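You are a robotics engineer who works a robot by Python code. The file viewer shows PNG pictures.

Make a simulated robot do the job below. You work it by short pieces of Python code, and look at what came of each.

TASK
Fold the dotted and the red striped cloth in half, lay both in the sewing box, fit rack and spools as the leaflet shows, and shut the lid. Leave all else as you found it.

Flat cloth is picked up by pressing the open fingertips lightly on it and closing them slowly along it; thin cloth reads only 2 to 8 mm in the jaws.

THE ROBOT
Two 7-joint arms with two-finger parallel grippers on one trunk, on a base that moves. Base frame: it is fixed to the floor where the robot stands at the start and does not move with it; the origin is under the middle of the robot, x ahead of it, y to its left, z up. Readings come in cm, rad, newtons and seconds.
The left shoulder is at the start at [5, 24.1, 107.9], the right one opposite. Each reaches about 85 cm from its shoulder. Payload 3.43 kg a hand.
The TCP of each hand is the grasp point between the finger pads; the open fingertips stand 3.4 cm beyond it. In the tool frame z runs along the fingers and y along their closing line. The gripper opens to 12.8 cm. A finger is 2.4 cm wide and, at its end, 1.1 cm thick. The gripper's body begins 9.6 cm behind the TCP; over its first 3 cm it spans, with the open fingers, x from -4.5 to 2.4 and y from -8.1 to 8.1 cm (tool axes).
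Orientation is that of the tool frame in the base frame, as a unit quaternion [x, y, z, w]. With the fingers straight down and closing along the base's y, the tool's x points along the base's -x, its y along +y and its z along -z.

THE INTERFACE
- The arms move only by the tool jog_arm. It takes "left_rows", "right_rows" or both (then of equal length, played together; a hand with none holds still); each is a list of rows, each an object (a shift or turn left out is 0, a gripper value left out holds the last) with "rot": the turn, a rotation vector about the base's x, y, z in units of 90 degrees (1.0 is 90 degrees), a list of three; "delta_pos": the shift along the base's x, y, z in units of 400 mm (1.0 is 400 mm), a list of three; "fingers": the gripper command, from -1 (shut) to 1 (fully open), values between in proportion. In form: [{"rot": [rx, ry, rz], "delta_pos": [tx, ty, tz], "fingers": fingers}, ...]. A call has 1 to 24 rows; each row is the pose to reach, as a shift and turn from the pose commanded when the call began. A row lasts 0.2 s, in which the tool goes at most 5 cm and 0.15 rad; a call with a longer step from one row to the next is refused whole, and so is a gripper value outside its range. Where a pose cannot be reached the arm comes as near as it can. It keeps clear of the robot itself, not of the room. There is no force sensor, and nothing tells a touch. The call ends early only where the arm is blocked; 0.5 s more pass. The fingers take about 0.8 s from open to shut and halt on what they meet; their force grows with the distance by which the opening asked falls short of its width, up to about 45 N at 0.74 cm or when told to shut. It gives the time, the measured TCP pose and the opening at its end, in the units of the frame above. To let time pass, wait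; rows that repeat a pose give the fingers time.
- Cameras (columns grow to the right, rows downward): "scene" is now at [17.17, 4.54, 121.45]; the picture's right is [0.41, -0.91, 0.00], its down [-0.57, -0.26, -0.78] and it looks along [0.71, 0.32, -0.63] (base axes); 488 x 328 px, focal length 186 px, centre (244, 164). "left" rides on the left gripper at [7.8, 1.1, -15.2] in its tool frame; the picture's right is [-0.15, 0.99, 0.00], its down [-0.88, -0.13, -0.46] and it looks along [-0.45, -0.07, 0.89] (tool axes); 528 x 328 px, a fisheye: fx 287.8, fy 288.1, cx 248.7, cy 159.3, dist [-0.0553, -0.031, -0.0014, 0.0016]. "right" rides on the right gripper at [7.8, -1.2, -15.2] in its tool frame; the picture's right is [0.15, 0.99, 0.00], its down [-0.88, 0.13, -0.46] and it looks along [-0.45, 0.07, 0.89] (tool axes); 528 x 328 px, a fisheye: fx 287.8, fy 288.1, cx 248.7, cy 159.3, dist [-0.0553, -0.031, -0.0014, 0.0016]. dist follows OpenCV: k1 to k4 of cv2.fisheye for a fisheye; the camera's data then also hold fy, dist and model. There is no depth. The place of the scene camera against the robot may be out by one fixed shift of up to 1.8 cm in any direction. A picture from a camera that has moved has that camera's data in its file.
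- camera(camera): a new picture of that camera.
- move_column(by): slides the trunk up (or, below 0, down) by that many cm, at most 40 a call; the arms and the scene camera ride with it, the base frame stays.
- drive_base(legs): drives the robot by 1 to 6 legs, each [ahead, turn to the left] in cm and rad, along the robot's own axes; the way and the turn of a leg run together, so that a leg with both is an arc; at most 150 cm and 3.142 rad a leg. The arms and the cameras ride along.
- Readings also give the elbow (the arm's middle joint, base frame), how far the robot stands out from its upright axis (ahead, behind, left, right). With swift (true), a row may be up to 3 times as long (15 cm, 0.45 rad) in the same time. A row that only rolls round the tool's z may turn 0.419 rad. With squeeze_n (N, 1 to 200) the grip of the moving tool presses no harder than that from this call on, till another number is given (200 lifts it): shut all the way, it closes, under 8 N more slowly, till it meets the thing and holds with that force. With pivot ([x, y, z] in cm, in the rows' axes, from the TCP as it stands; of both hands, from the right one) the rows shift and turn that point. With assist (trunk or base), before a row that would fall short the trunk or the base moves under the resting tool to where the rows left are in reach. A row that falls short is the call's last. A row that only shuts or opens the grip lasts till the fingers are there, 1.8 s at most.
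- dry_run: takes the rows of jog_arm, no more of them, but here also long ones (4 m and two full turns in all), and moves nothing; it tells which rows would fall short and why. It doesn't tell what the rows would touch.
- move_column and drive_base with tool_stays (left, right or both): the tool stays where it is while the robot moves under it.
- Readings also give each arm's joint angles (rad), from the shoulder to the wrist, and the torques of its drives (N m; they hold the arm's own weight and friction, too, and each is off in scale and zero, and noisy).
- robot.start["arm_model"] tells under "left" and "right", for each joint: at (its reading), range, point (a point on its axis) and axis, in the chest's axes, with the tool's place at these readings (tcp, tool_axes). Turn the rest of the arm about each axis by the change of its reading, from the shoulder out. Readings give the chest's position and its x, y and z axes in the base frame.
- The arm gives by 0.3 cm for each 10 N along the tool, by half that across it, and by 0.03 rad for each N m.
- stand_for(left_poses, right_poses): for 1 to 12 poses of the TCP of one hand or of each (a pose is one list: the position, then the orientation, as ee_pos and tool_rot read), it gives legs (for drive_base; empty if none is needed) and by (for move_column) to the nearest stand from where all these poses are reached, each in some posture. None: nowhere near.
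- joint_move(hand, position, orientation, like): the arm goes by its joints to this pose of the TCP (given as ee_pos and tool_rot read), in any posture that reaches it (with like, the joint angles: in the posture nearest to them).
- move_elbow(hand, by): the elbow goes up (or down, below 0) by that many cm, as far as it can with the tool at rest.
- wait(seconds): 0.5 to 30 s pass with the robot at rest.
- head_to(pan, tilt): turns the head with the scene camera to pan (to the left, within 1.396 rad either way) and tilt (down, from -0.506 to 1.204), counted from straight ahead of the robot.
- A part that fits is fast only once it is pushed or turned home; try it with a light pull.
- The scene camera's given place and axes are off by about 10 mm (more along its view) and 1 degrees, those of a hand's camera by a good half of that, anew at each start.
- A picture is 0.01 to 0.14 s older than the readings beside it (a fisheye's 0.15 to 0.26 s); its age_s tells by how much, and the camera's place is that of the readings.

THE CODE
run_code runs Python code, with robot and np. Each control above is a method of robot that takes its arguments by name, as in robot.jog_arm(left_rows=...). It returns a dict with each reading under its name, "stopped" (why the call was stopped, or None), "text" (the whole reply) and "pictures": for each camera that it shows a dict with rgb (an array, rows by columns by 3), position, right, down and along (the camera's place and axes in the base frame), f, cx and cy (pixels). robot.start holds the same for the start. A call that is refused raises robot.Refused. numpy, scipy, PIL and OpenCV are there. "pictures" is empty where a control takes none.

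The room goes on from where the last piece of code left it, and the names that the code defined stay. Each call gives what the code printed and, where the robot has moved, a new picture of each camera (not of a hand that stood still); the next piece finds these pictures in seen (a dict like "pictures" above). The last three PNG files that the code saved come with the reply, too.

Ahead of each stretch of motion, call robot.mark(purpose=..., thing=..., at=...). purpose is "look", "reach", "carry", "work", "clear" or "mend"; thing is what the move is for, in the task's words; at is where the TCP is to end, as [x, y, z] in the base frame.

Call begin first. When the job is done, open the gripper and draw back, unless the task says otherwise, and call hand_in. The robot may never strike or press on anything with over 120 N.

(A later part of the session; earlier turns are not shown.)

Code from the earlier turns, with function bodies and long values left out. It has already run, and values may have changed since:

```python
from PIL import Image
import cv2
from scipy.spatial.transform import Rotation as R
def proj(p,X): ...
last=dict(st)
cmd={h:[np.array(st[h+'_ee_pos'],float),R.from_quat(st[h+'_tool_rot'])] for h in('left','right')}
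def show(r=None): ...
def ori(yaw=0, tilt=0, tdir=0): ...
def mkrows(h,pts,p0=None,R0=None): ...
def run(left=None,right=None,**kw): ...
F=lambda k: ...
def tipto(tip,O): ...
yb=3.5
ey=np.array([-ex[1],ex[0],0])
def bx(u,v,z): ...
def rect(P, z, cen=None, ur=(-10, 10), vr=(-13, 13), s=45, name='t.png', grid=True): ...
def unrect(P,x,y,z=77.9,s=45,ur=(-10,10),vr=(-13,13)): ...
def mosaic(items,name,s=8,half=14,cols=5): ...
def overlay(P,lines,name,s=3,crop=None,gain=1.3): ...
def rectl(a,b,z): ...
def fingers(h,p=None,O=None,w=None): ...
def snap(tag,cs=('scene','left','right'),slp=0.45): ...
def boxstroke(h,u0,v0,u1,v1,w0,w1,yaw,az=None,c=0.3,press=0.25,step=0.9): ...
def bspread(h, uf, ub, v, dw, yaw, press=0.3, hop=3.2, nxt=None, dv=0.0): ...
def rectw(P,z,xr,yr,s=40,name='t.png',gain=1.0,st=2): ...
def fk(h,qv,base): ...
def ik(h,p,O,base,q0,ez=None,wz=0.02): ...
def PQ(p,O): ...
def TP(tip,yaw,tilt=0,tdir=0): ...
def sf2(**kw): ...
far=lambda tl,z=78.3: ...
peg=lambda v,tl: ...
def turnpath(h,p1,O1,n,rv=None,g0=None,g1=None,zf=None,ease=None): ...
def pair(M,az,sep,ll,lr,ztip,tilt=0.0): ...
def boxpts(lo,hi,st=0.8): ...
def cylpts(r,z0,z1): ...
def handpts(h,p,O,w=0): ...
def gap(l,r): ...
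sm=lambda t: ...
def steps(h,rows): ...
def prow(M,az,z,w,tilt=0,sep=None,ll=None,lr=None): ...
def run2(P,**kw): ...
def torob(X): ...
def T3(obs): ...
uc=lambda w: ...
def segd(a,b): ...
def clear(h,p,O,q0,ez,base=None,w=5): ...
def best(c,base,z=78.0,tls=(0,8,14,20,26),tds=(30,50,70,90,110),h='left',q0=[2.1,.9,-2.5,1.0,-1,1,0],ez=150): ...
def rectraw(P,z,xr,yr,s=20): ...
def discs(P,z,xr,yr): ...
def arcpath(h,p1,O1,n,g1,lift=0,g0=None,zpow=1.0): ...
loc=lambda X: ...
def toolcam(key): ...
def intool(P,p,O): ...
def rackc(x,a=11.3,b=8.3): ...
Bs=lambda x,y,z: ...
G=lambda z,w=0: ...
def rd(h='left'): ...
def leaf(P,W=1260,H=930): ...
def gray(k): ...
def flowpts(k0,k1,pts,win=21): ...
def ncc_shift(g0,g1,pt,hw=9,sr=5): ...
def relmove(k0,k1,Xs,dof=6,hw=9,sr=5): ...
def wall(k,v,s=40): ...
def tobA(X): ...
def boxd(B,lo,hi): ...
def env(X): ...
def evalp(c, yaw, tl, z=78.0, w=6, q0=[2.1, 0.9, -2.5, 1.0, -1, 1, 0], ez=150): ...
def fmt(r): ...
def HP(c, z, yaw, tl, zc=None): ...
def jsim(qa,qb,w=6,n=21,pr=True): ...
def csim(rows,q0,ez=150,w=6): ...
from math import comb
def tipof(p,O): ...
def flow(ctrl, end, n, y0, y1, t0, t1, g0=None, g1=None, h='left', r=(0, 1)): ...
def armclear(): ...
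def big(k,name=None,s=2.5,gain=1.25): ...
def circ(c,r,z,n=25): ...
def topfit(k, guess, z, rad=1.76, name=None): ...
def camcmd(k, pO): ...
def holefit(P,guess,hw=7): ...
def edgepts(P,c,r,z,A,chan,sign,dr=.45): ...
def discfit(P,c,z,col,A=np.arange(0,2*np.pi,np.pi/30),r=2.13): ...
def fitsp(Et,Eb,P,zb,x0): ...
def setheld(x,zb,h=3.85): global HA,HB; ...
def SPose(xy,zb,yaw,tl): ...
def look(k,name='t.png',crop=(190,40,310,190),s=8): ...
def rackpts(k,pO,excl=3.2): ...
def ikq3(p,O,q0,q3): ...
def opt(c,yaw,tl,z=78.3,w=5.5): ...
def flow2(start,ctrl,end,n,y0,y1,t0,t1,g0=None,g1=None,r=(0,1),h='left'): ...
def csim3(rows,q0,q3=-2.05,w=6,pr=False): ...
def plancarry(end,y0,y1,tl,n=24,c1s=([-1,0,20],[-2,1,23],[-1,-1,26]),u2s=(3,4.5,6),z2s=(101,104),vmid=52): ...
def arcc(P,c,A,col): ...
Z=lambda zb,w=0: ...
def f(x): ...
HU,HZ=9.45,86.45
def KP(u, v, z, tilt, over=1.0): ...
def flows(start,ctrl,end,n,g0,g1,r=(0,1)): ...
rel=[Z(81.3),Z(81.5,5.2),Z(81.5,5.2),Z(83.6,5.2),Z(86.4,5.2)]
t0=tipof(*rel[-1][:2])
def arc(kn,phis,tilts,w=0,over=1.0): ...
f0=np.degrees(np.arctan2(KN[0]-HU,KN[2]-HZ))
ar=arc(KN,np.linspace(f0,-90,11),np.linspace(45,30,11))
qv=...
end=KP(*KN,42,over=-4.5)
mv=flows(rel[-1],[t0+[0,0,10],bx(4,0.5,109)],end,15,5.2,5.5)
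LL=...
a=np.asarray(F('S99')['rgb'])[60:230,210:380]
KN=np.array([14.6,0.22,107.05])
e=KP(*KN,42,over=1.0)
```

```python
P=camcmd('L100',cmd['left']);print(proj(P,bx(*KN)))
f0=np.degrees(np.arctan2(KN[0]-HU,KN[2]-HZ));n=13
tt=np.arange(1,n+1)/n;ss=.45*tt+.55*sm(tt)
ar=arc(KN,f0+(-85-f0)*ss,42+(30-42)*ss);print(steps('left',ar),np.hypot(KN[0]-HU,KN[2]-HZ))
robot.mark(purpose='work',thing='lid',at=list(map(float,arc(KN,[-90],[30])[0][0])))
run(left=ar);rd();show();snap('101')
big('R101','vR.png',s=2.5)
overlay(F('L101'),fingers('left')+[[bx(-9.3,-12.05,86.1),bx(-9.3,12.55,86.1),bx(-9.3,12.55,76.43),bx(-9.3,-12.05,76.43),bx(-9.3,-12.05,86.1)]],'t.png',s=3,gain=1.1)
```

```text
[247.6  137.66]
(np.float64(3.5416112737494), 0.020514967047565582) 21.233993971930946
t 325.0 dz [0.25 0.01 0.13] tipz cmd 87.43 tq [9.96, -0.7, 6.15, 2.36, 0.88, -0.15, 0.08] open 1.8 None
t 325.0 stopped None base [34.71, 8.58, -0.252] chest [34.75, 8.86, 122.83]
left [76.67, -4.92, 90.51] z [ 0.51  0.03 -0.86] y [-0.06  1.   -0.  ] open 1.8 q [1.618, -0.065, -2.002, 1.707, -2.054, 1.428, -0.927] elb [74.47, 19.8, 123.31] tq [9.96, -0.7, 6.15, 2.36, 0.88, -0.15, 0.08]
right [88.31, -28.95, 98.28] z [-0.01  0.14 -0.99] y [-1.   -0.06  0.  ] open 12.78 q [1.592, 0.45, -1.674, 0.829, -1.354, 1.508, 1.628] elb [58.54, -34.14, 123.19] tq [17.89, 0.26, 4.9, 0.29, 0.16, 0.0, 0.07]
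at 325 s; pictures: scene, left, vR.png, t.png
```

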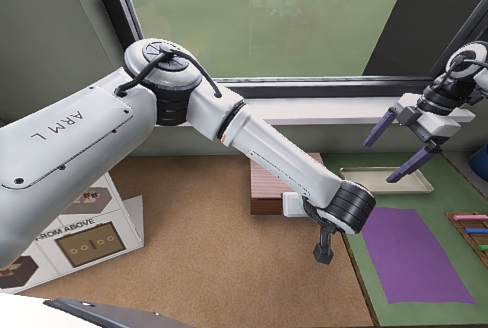

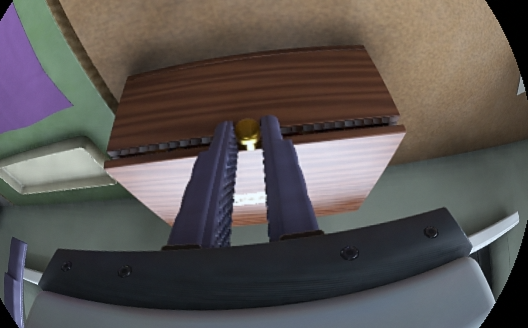

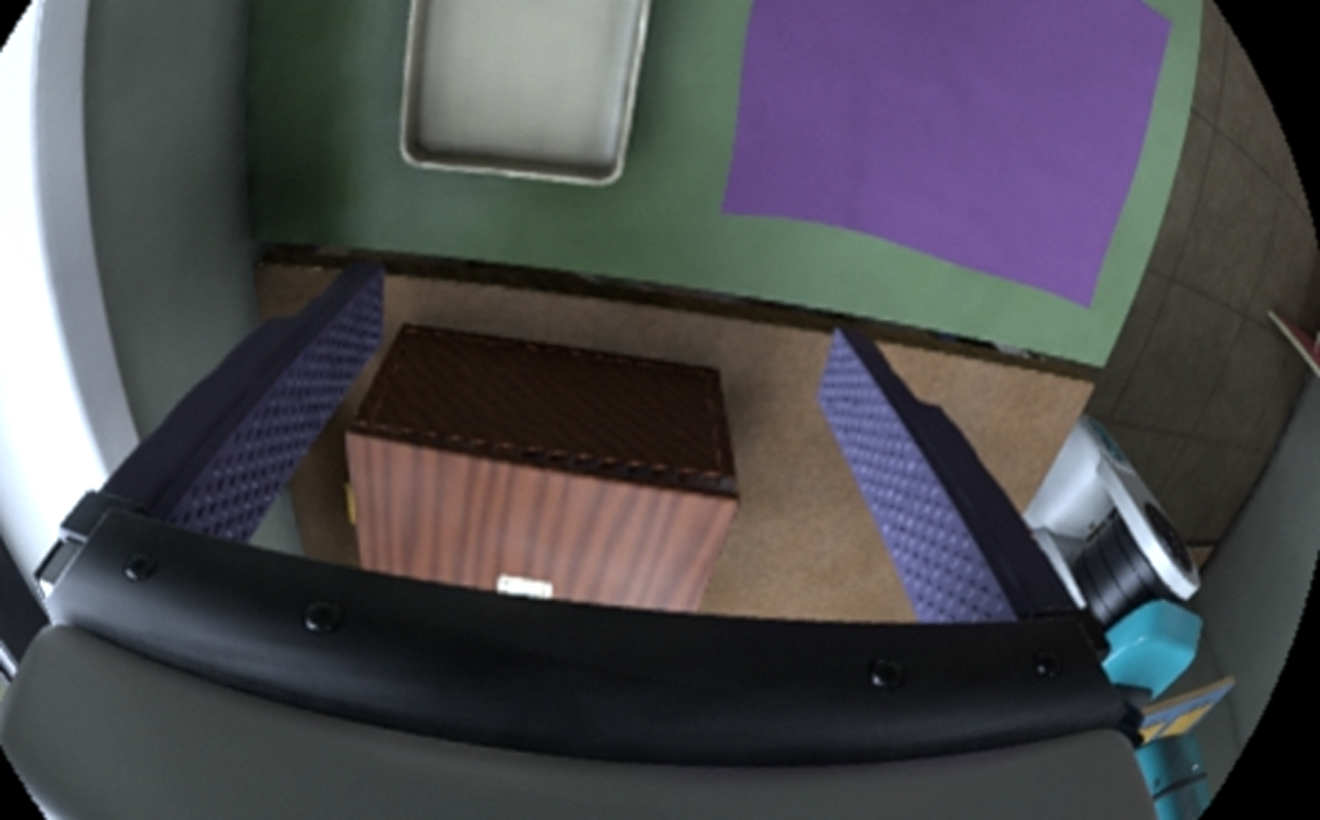

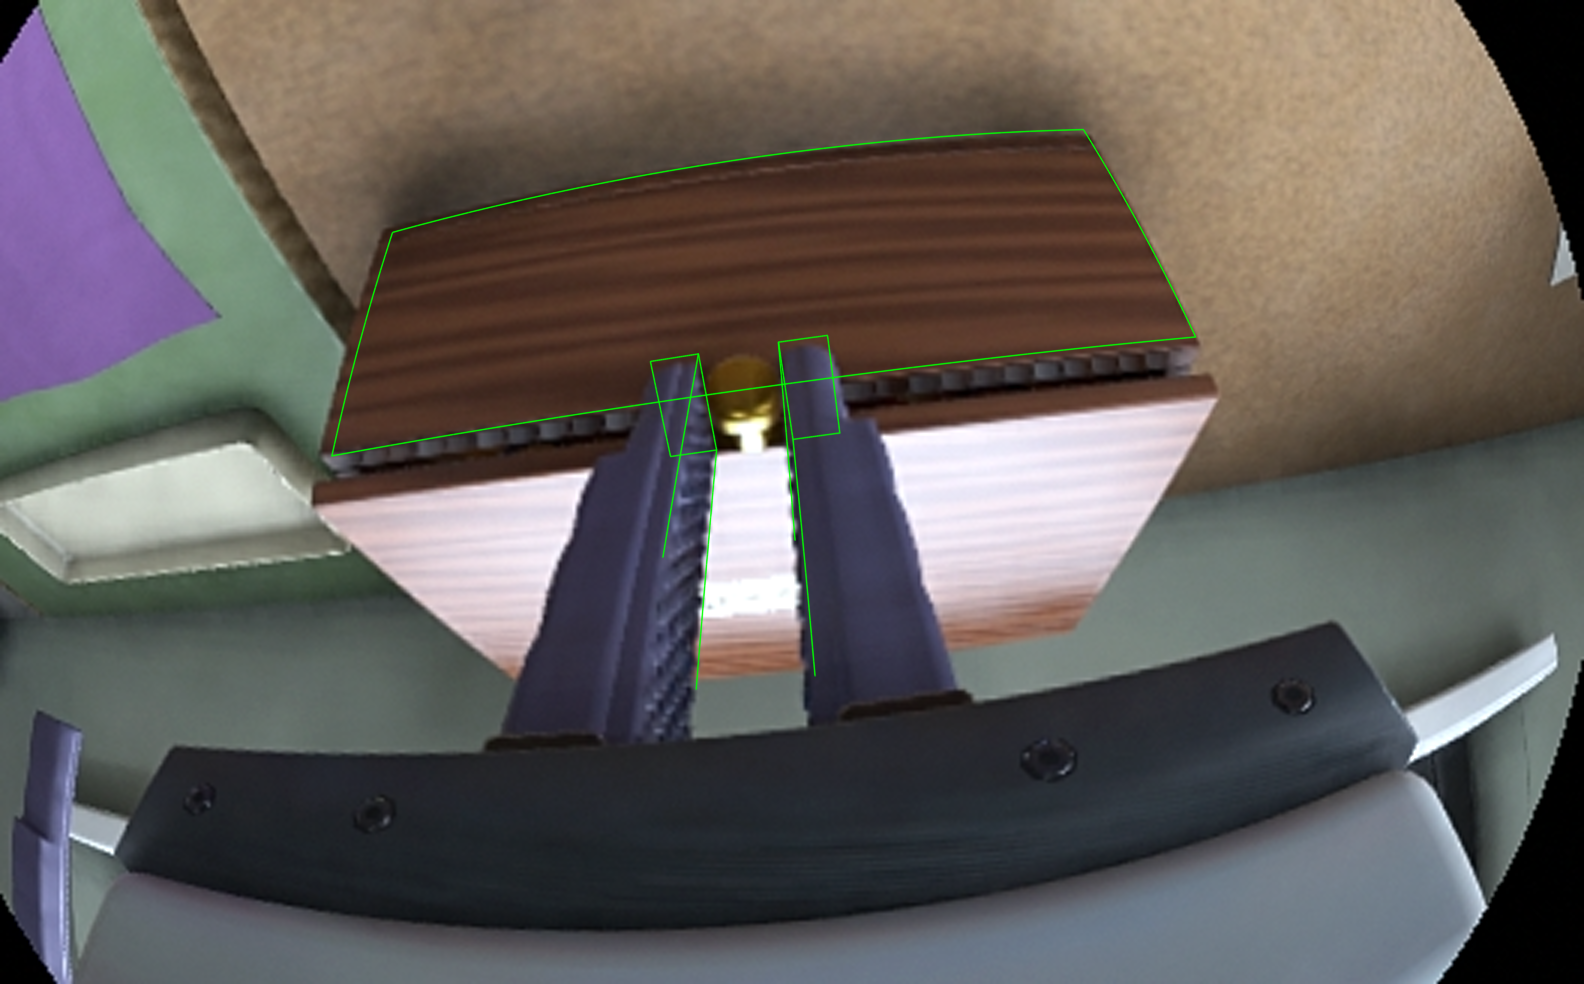

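```python
k0=tobA(tipof(*cmd['left'])-cmd['left'][1].apply([0,0,1.0]));print(k0)
K=lambda dz,w=0,over=1.0:(*KP(k0[0]+.05,k0[1],k0[2]+dz,30,over),w)
robot.mark(purpose='work',thing='lid',at=list(map(float,K(-1.7)[0])))
run(left=[K(-.8),K(-1.35),K(-1.7)]);rd();snap('102')
for k in'LR':
    a=np.asarray(F(k+'102')['rgb']);cr=a[30:240,80:430] if k=='L' else a[115:255,120:320]
    Image.fromarray(cv2.resize(np.clip(cr*1.5,0,255).astype(np.uint8),None,fx=4 if k=='L' else 6,fy=4 if k=='L' else 6,interpolation=cv2.INTER_CUBIC)).save(f'v{k}.png')
```

```text
[-11.7    0.22  88.3 ]
t 326.0 dz [-0.02 -0.11  0.57] tipz cmd 85.73 tq [8.34, 0.22, 3.99, 1.57, 0.22, -0.81, 0.14] open 1.8 None
at 326 s; pictures: scene, left, vL.png, vR.png
```

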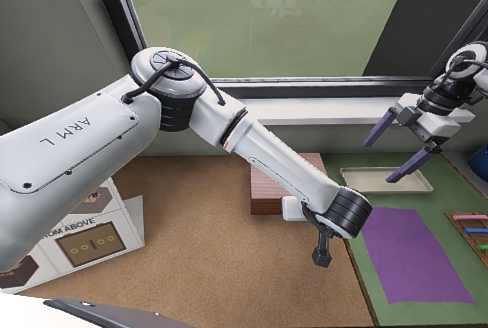

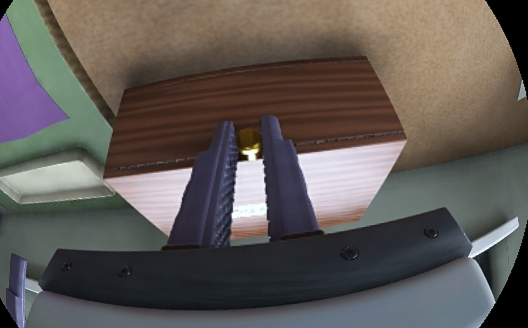

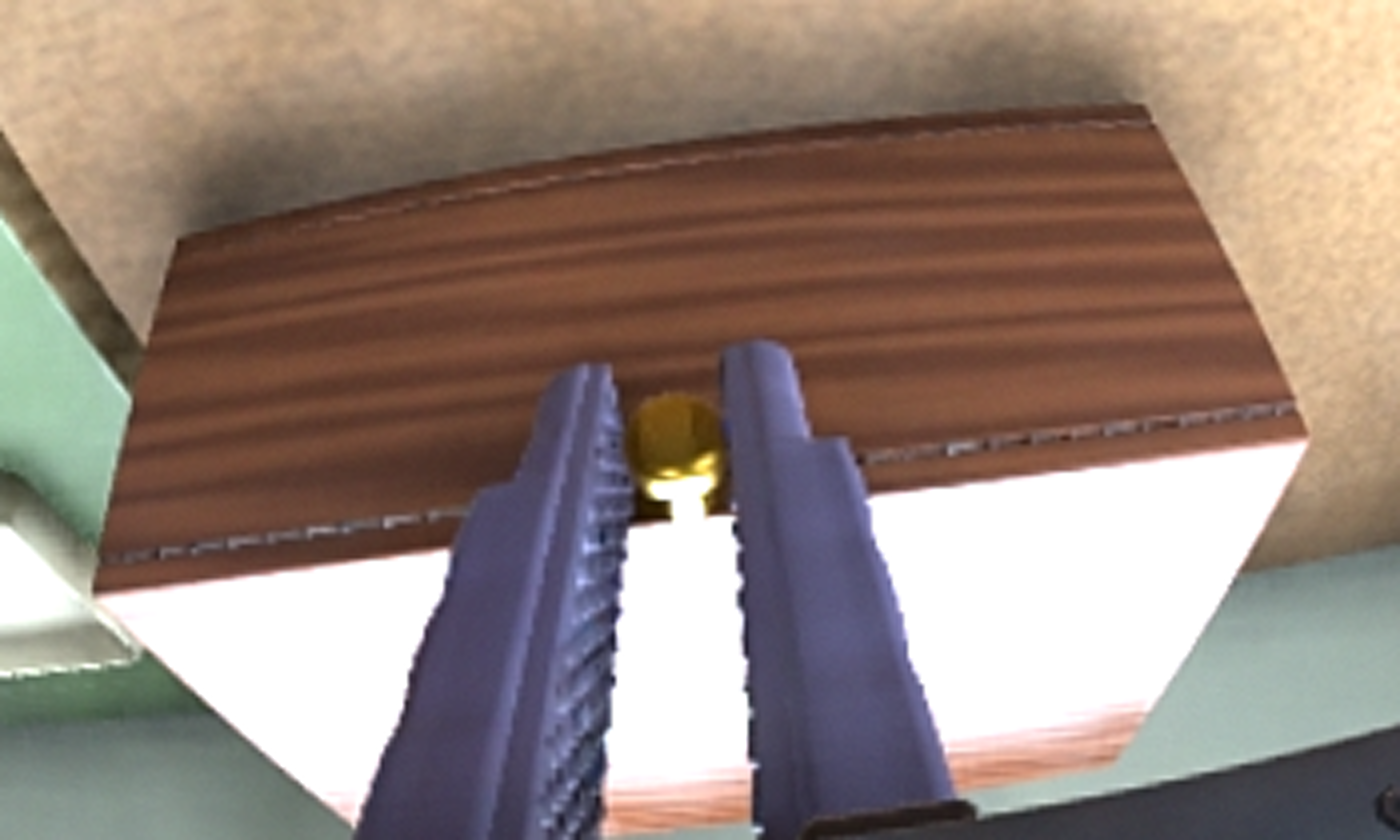

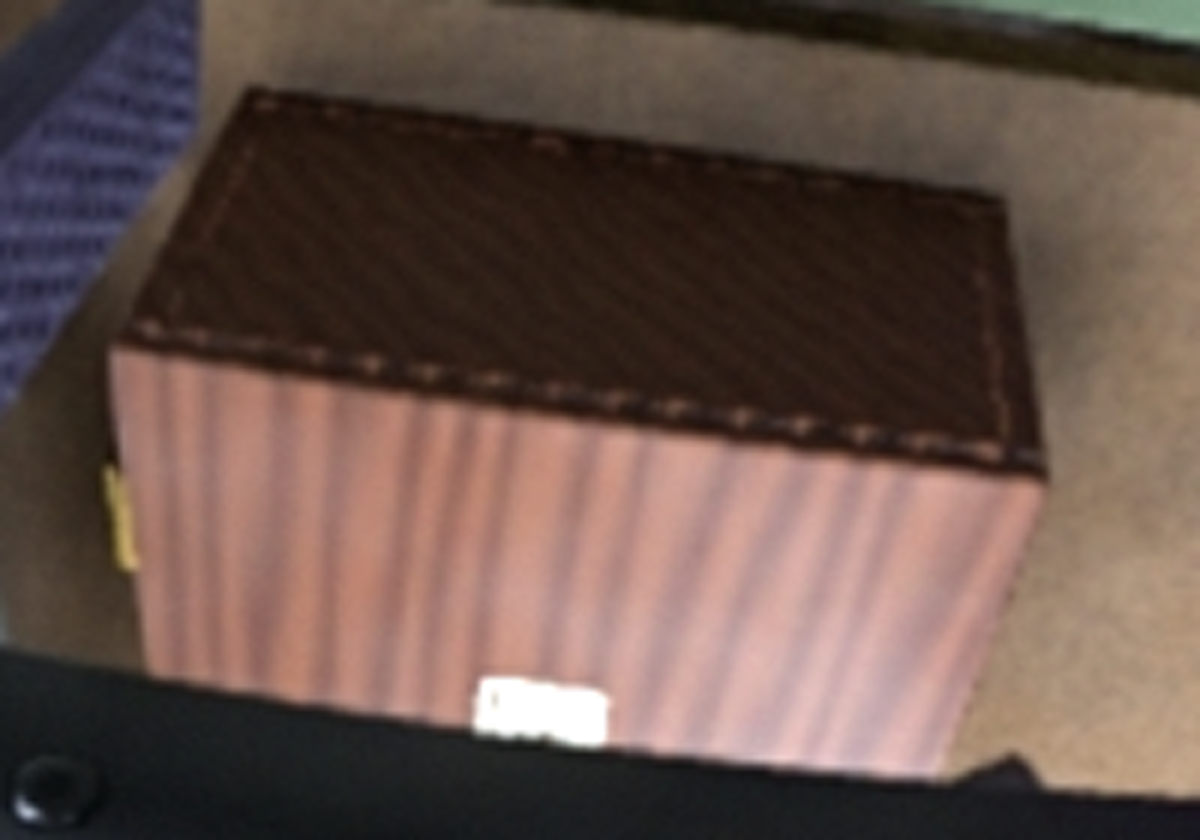

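```python
rel=[K(-1.4,5.5),K(-1.4,5.5),K(-1.4,6.0,-1.5)]
end=TP(bx(-14,17,98),yb+12,18,yb+12)
mv=flows(rel[-1],[tipof(*K(-1.4,0,-10)[:2])],end,8,6.0,9.0)
cs=csim3(rel+mv,last['left_joint angles'],-1.9);print(cs,steps('left',rel+mv));assert cs[0]['fore']>8 and cs[0]['leaf']>8
robot.mark(purpose='clear',thing='lid',at=list(map(float,end[0])))
run(left=rel+mv,squeeze_n=200);show();snap('103')
big('S103','vS.png',s=3,gain=1.1);big('L103','vL.png',s=2.5,gain=1.1)
```

```text
({'wall': 28.7, 'sill': 26.5, 'leaf': 26.0, 'lid': 20.0, 'fore': 29.3, '-e': -0.0, '-reach': -43.3}, array([ 1.97,  0.5 , -1.9 ,  2.25, -1.63,  1.44, -0.9 ])) (np.float64(3.058477606344417), 0.0395909931700614)
t 328.6 stopped None base [34.71, 8.58, -0.252] chest [34.66, 8.89, 122.9]
left [73.1, 11.5, 101.31] z [ 0.31  0.07 -0.95] y [-0.26  0.96 -0.01] open 9.03 q [1.815, 0.524, -1.773, 2.262, -1.714, 1.569, -0.894] elb [75.04, 37.55, 129.25] tq [10.46, 0.61, 5.27, 0.16, -0.27, 0.23, 0.09]
right [88.26, -28.94, 98.32] z [-0.01  0.14 -0.99] y [-1.   -0.06  0.  ] open 12.78 q [1.59, 0.45, -1.674, 0.829, -1.353, 1.508, 1.628] elb [58.54, -34.14, 123.19] tq [18.29, 0.6, 4.61, 0.4, 0.15, -0.02, 0.12]
at 329 s; pictures: scene, left, vS.png, vL.png
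```

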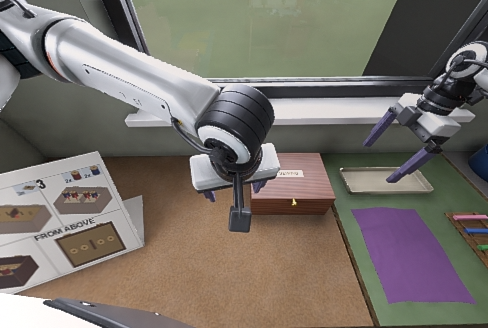

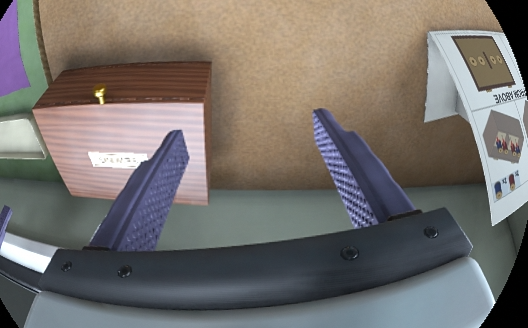

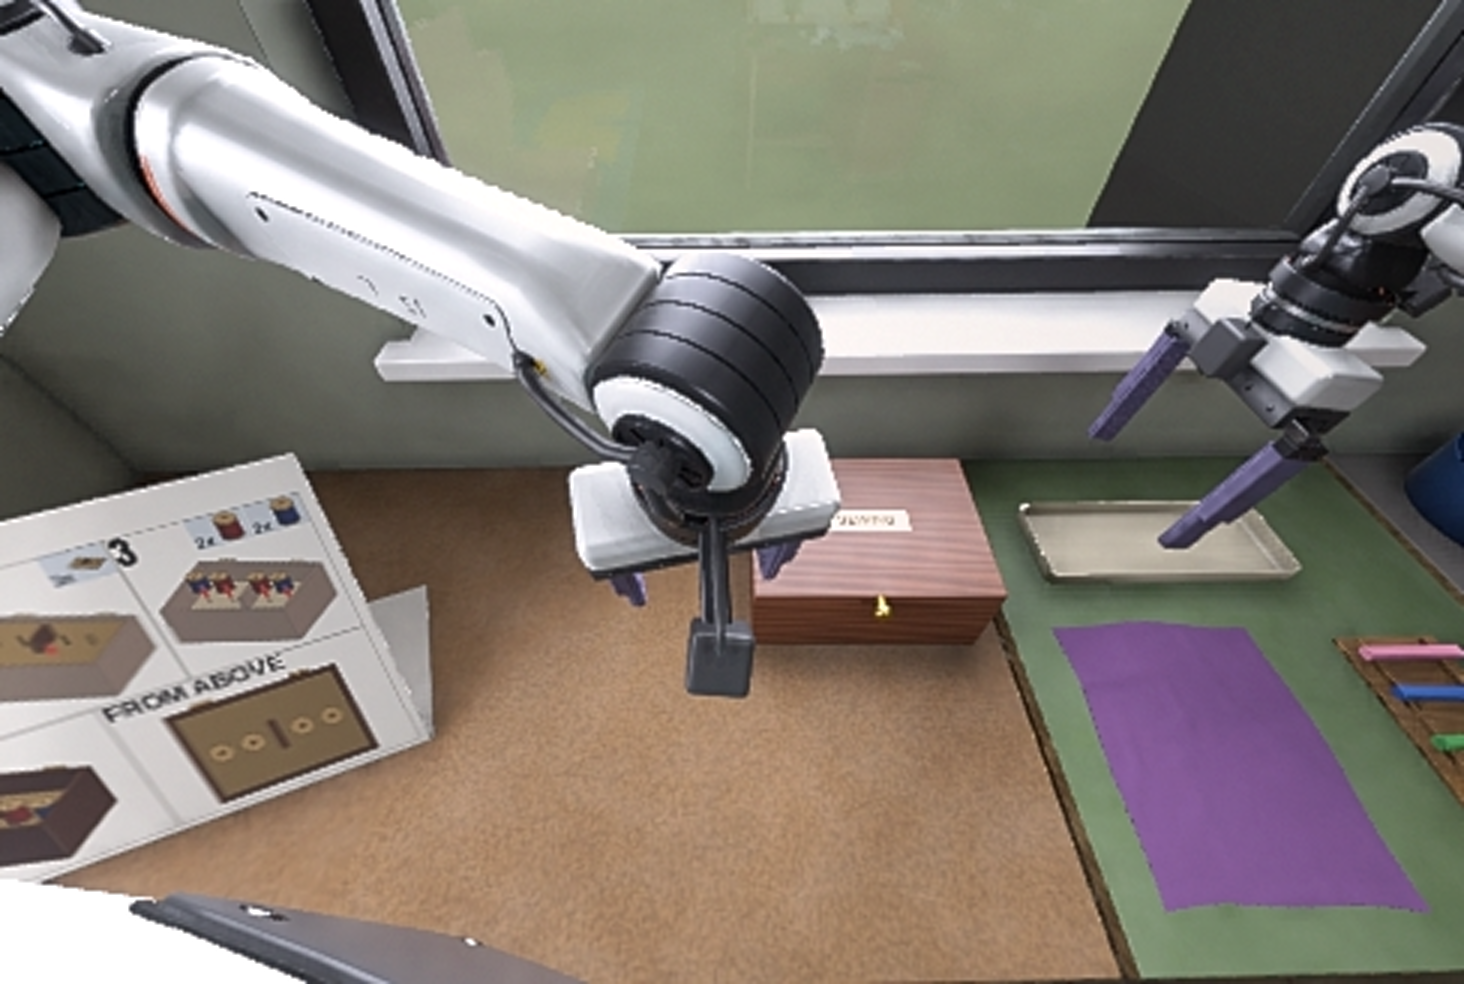

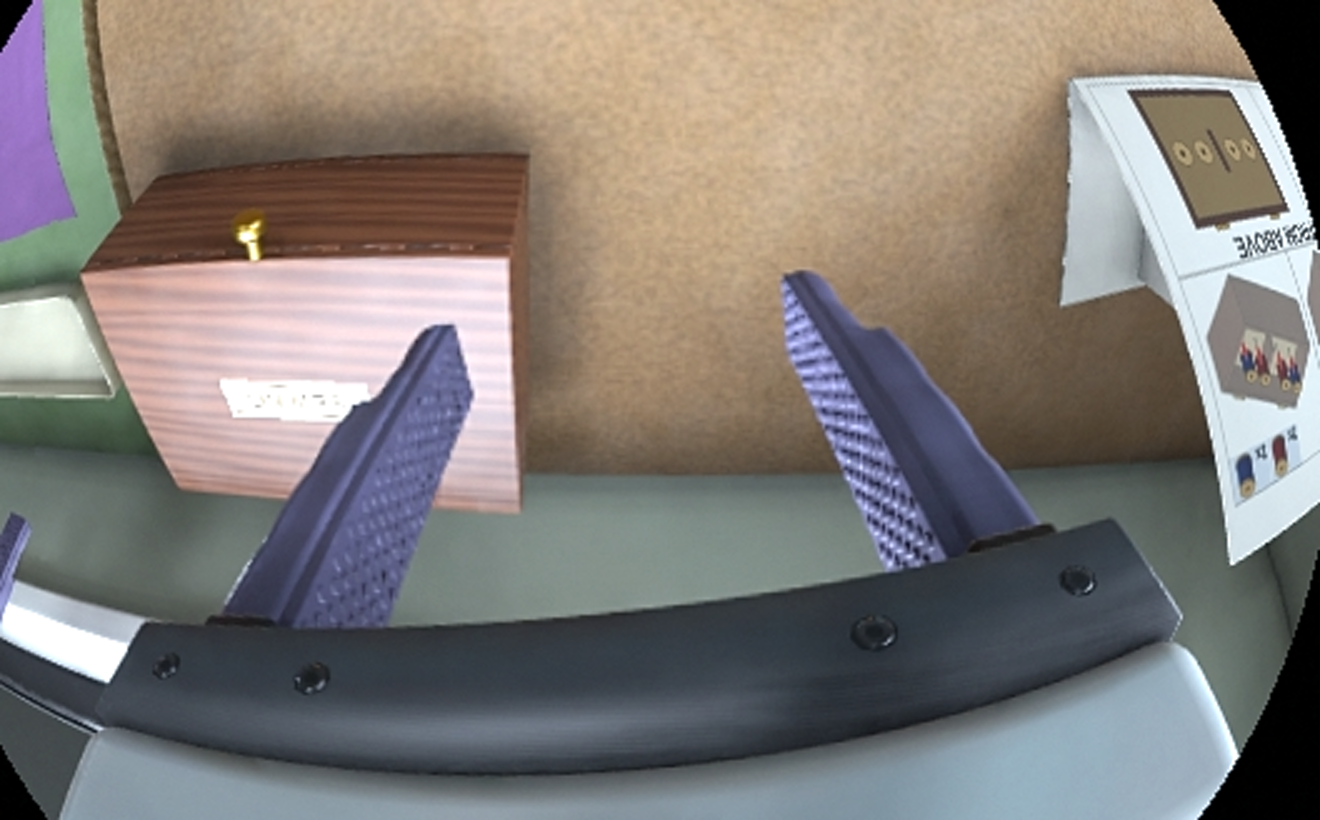

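Request:
hand_in()

```text
Handed in.
```

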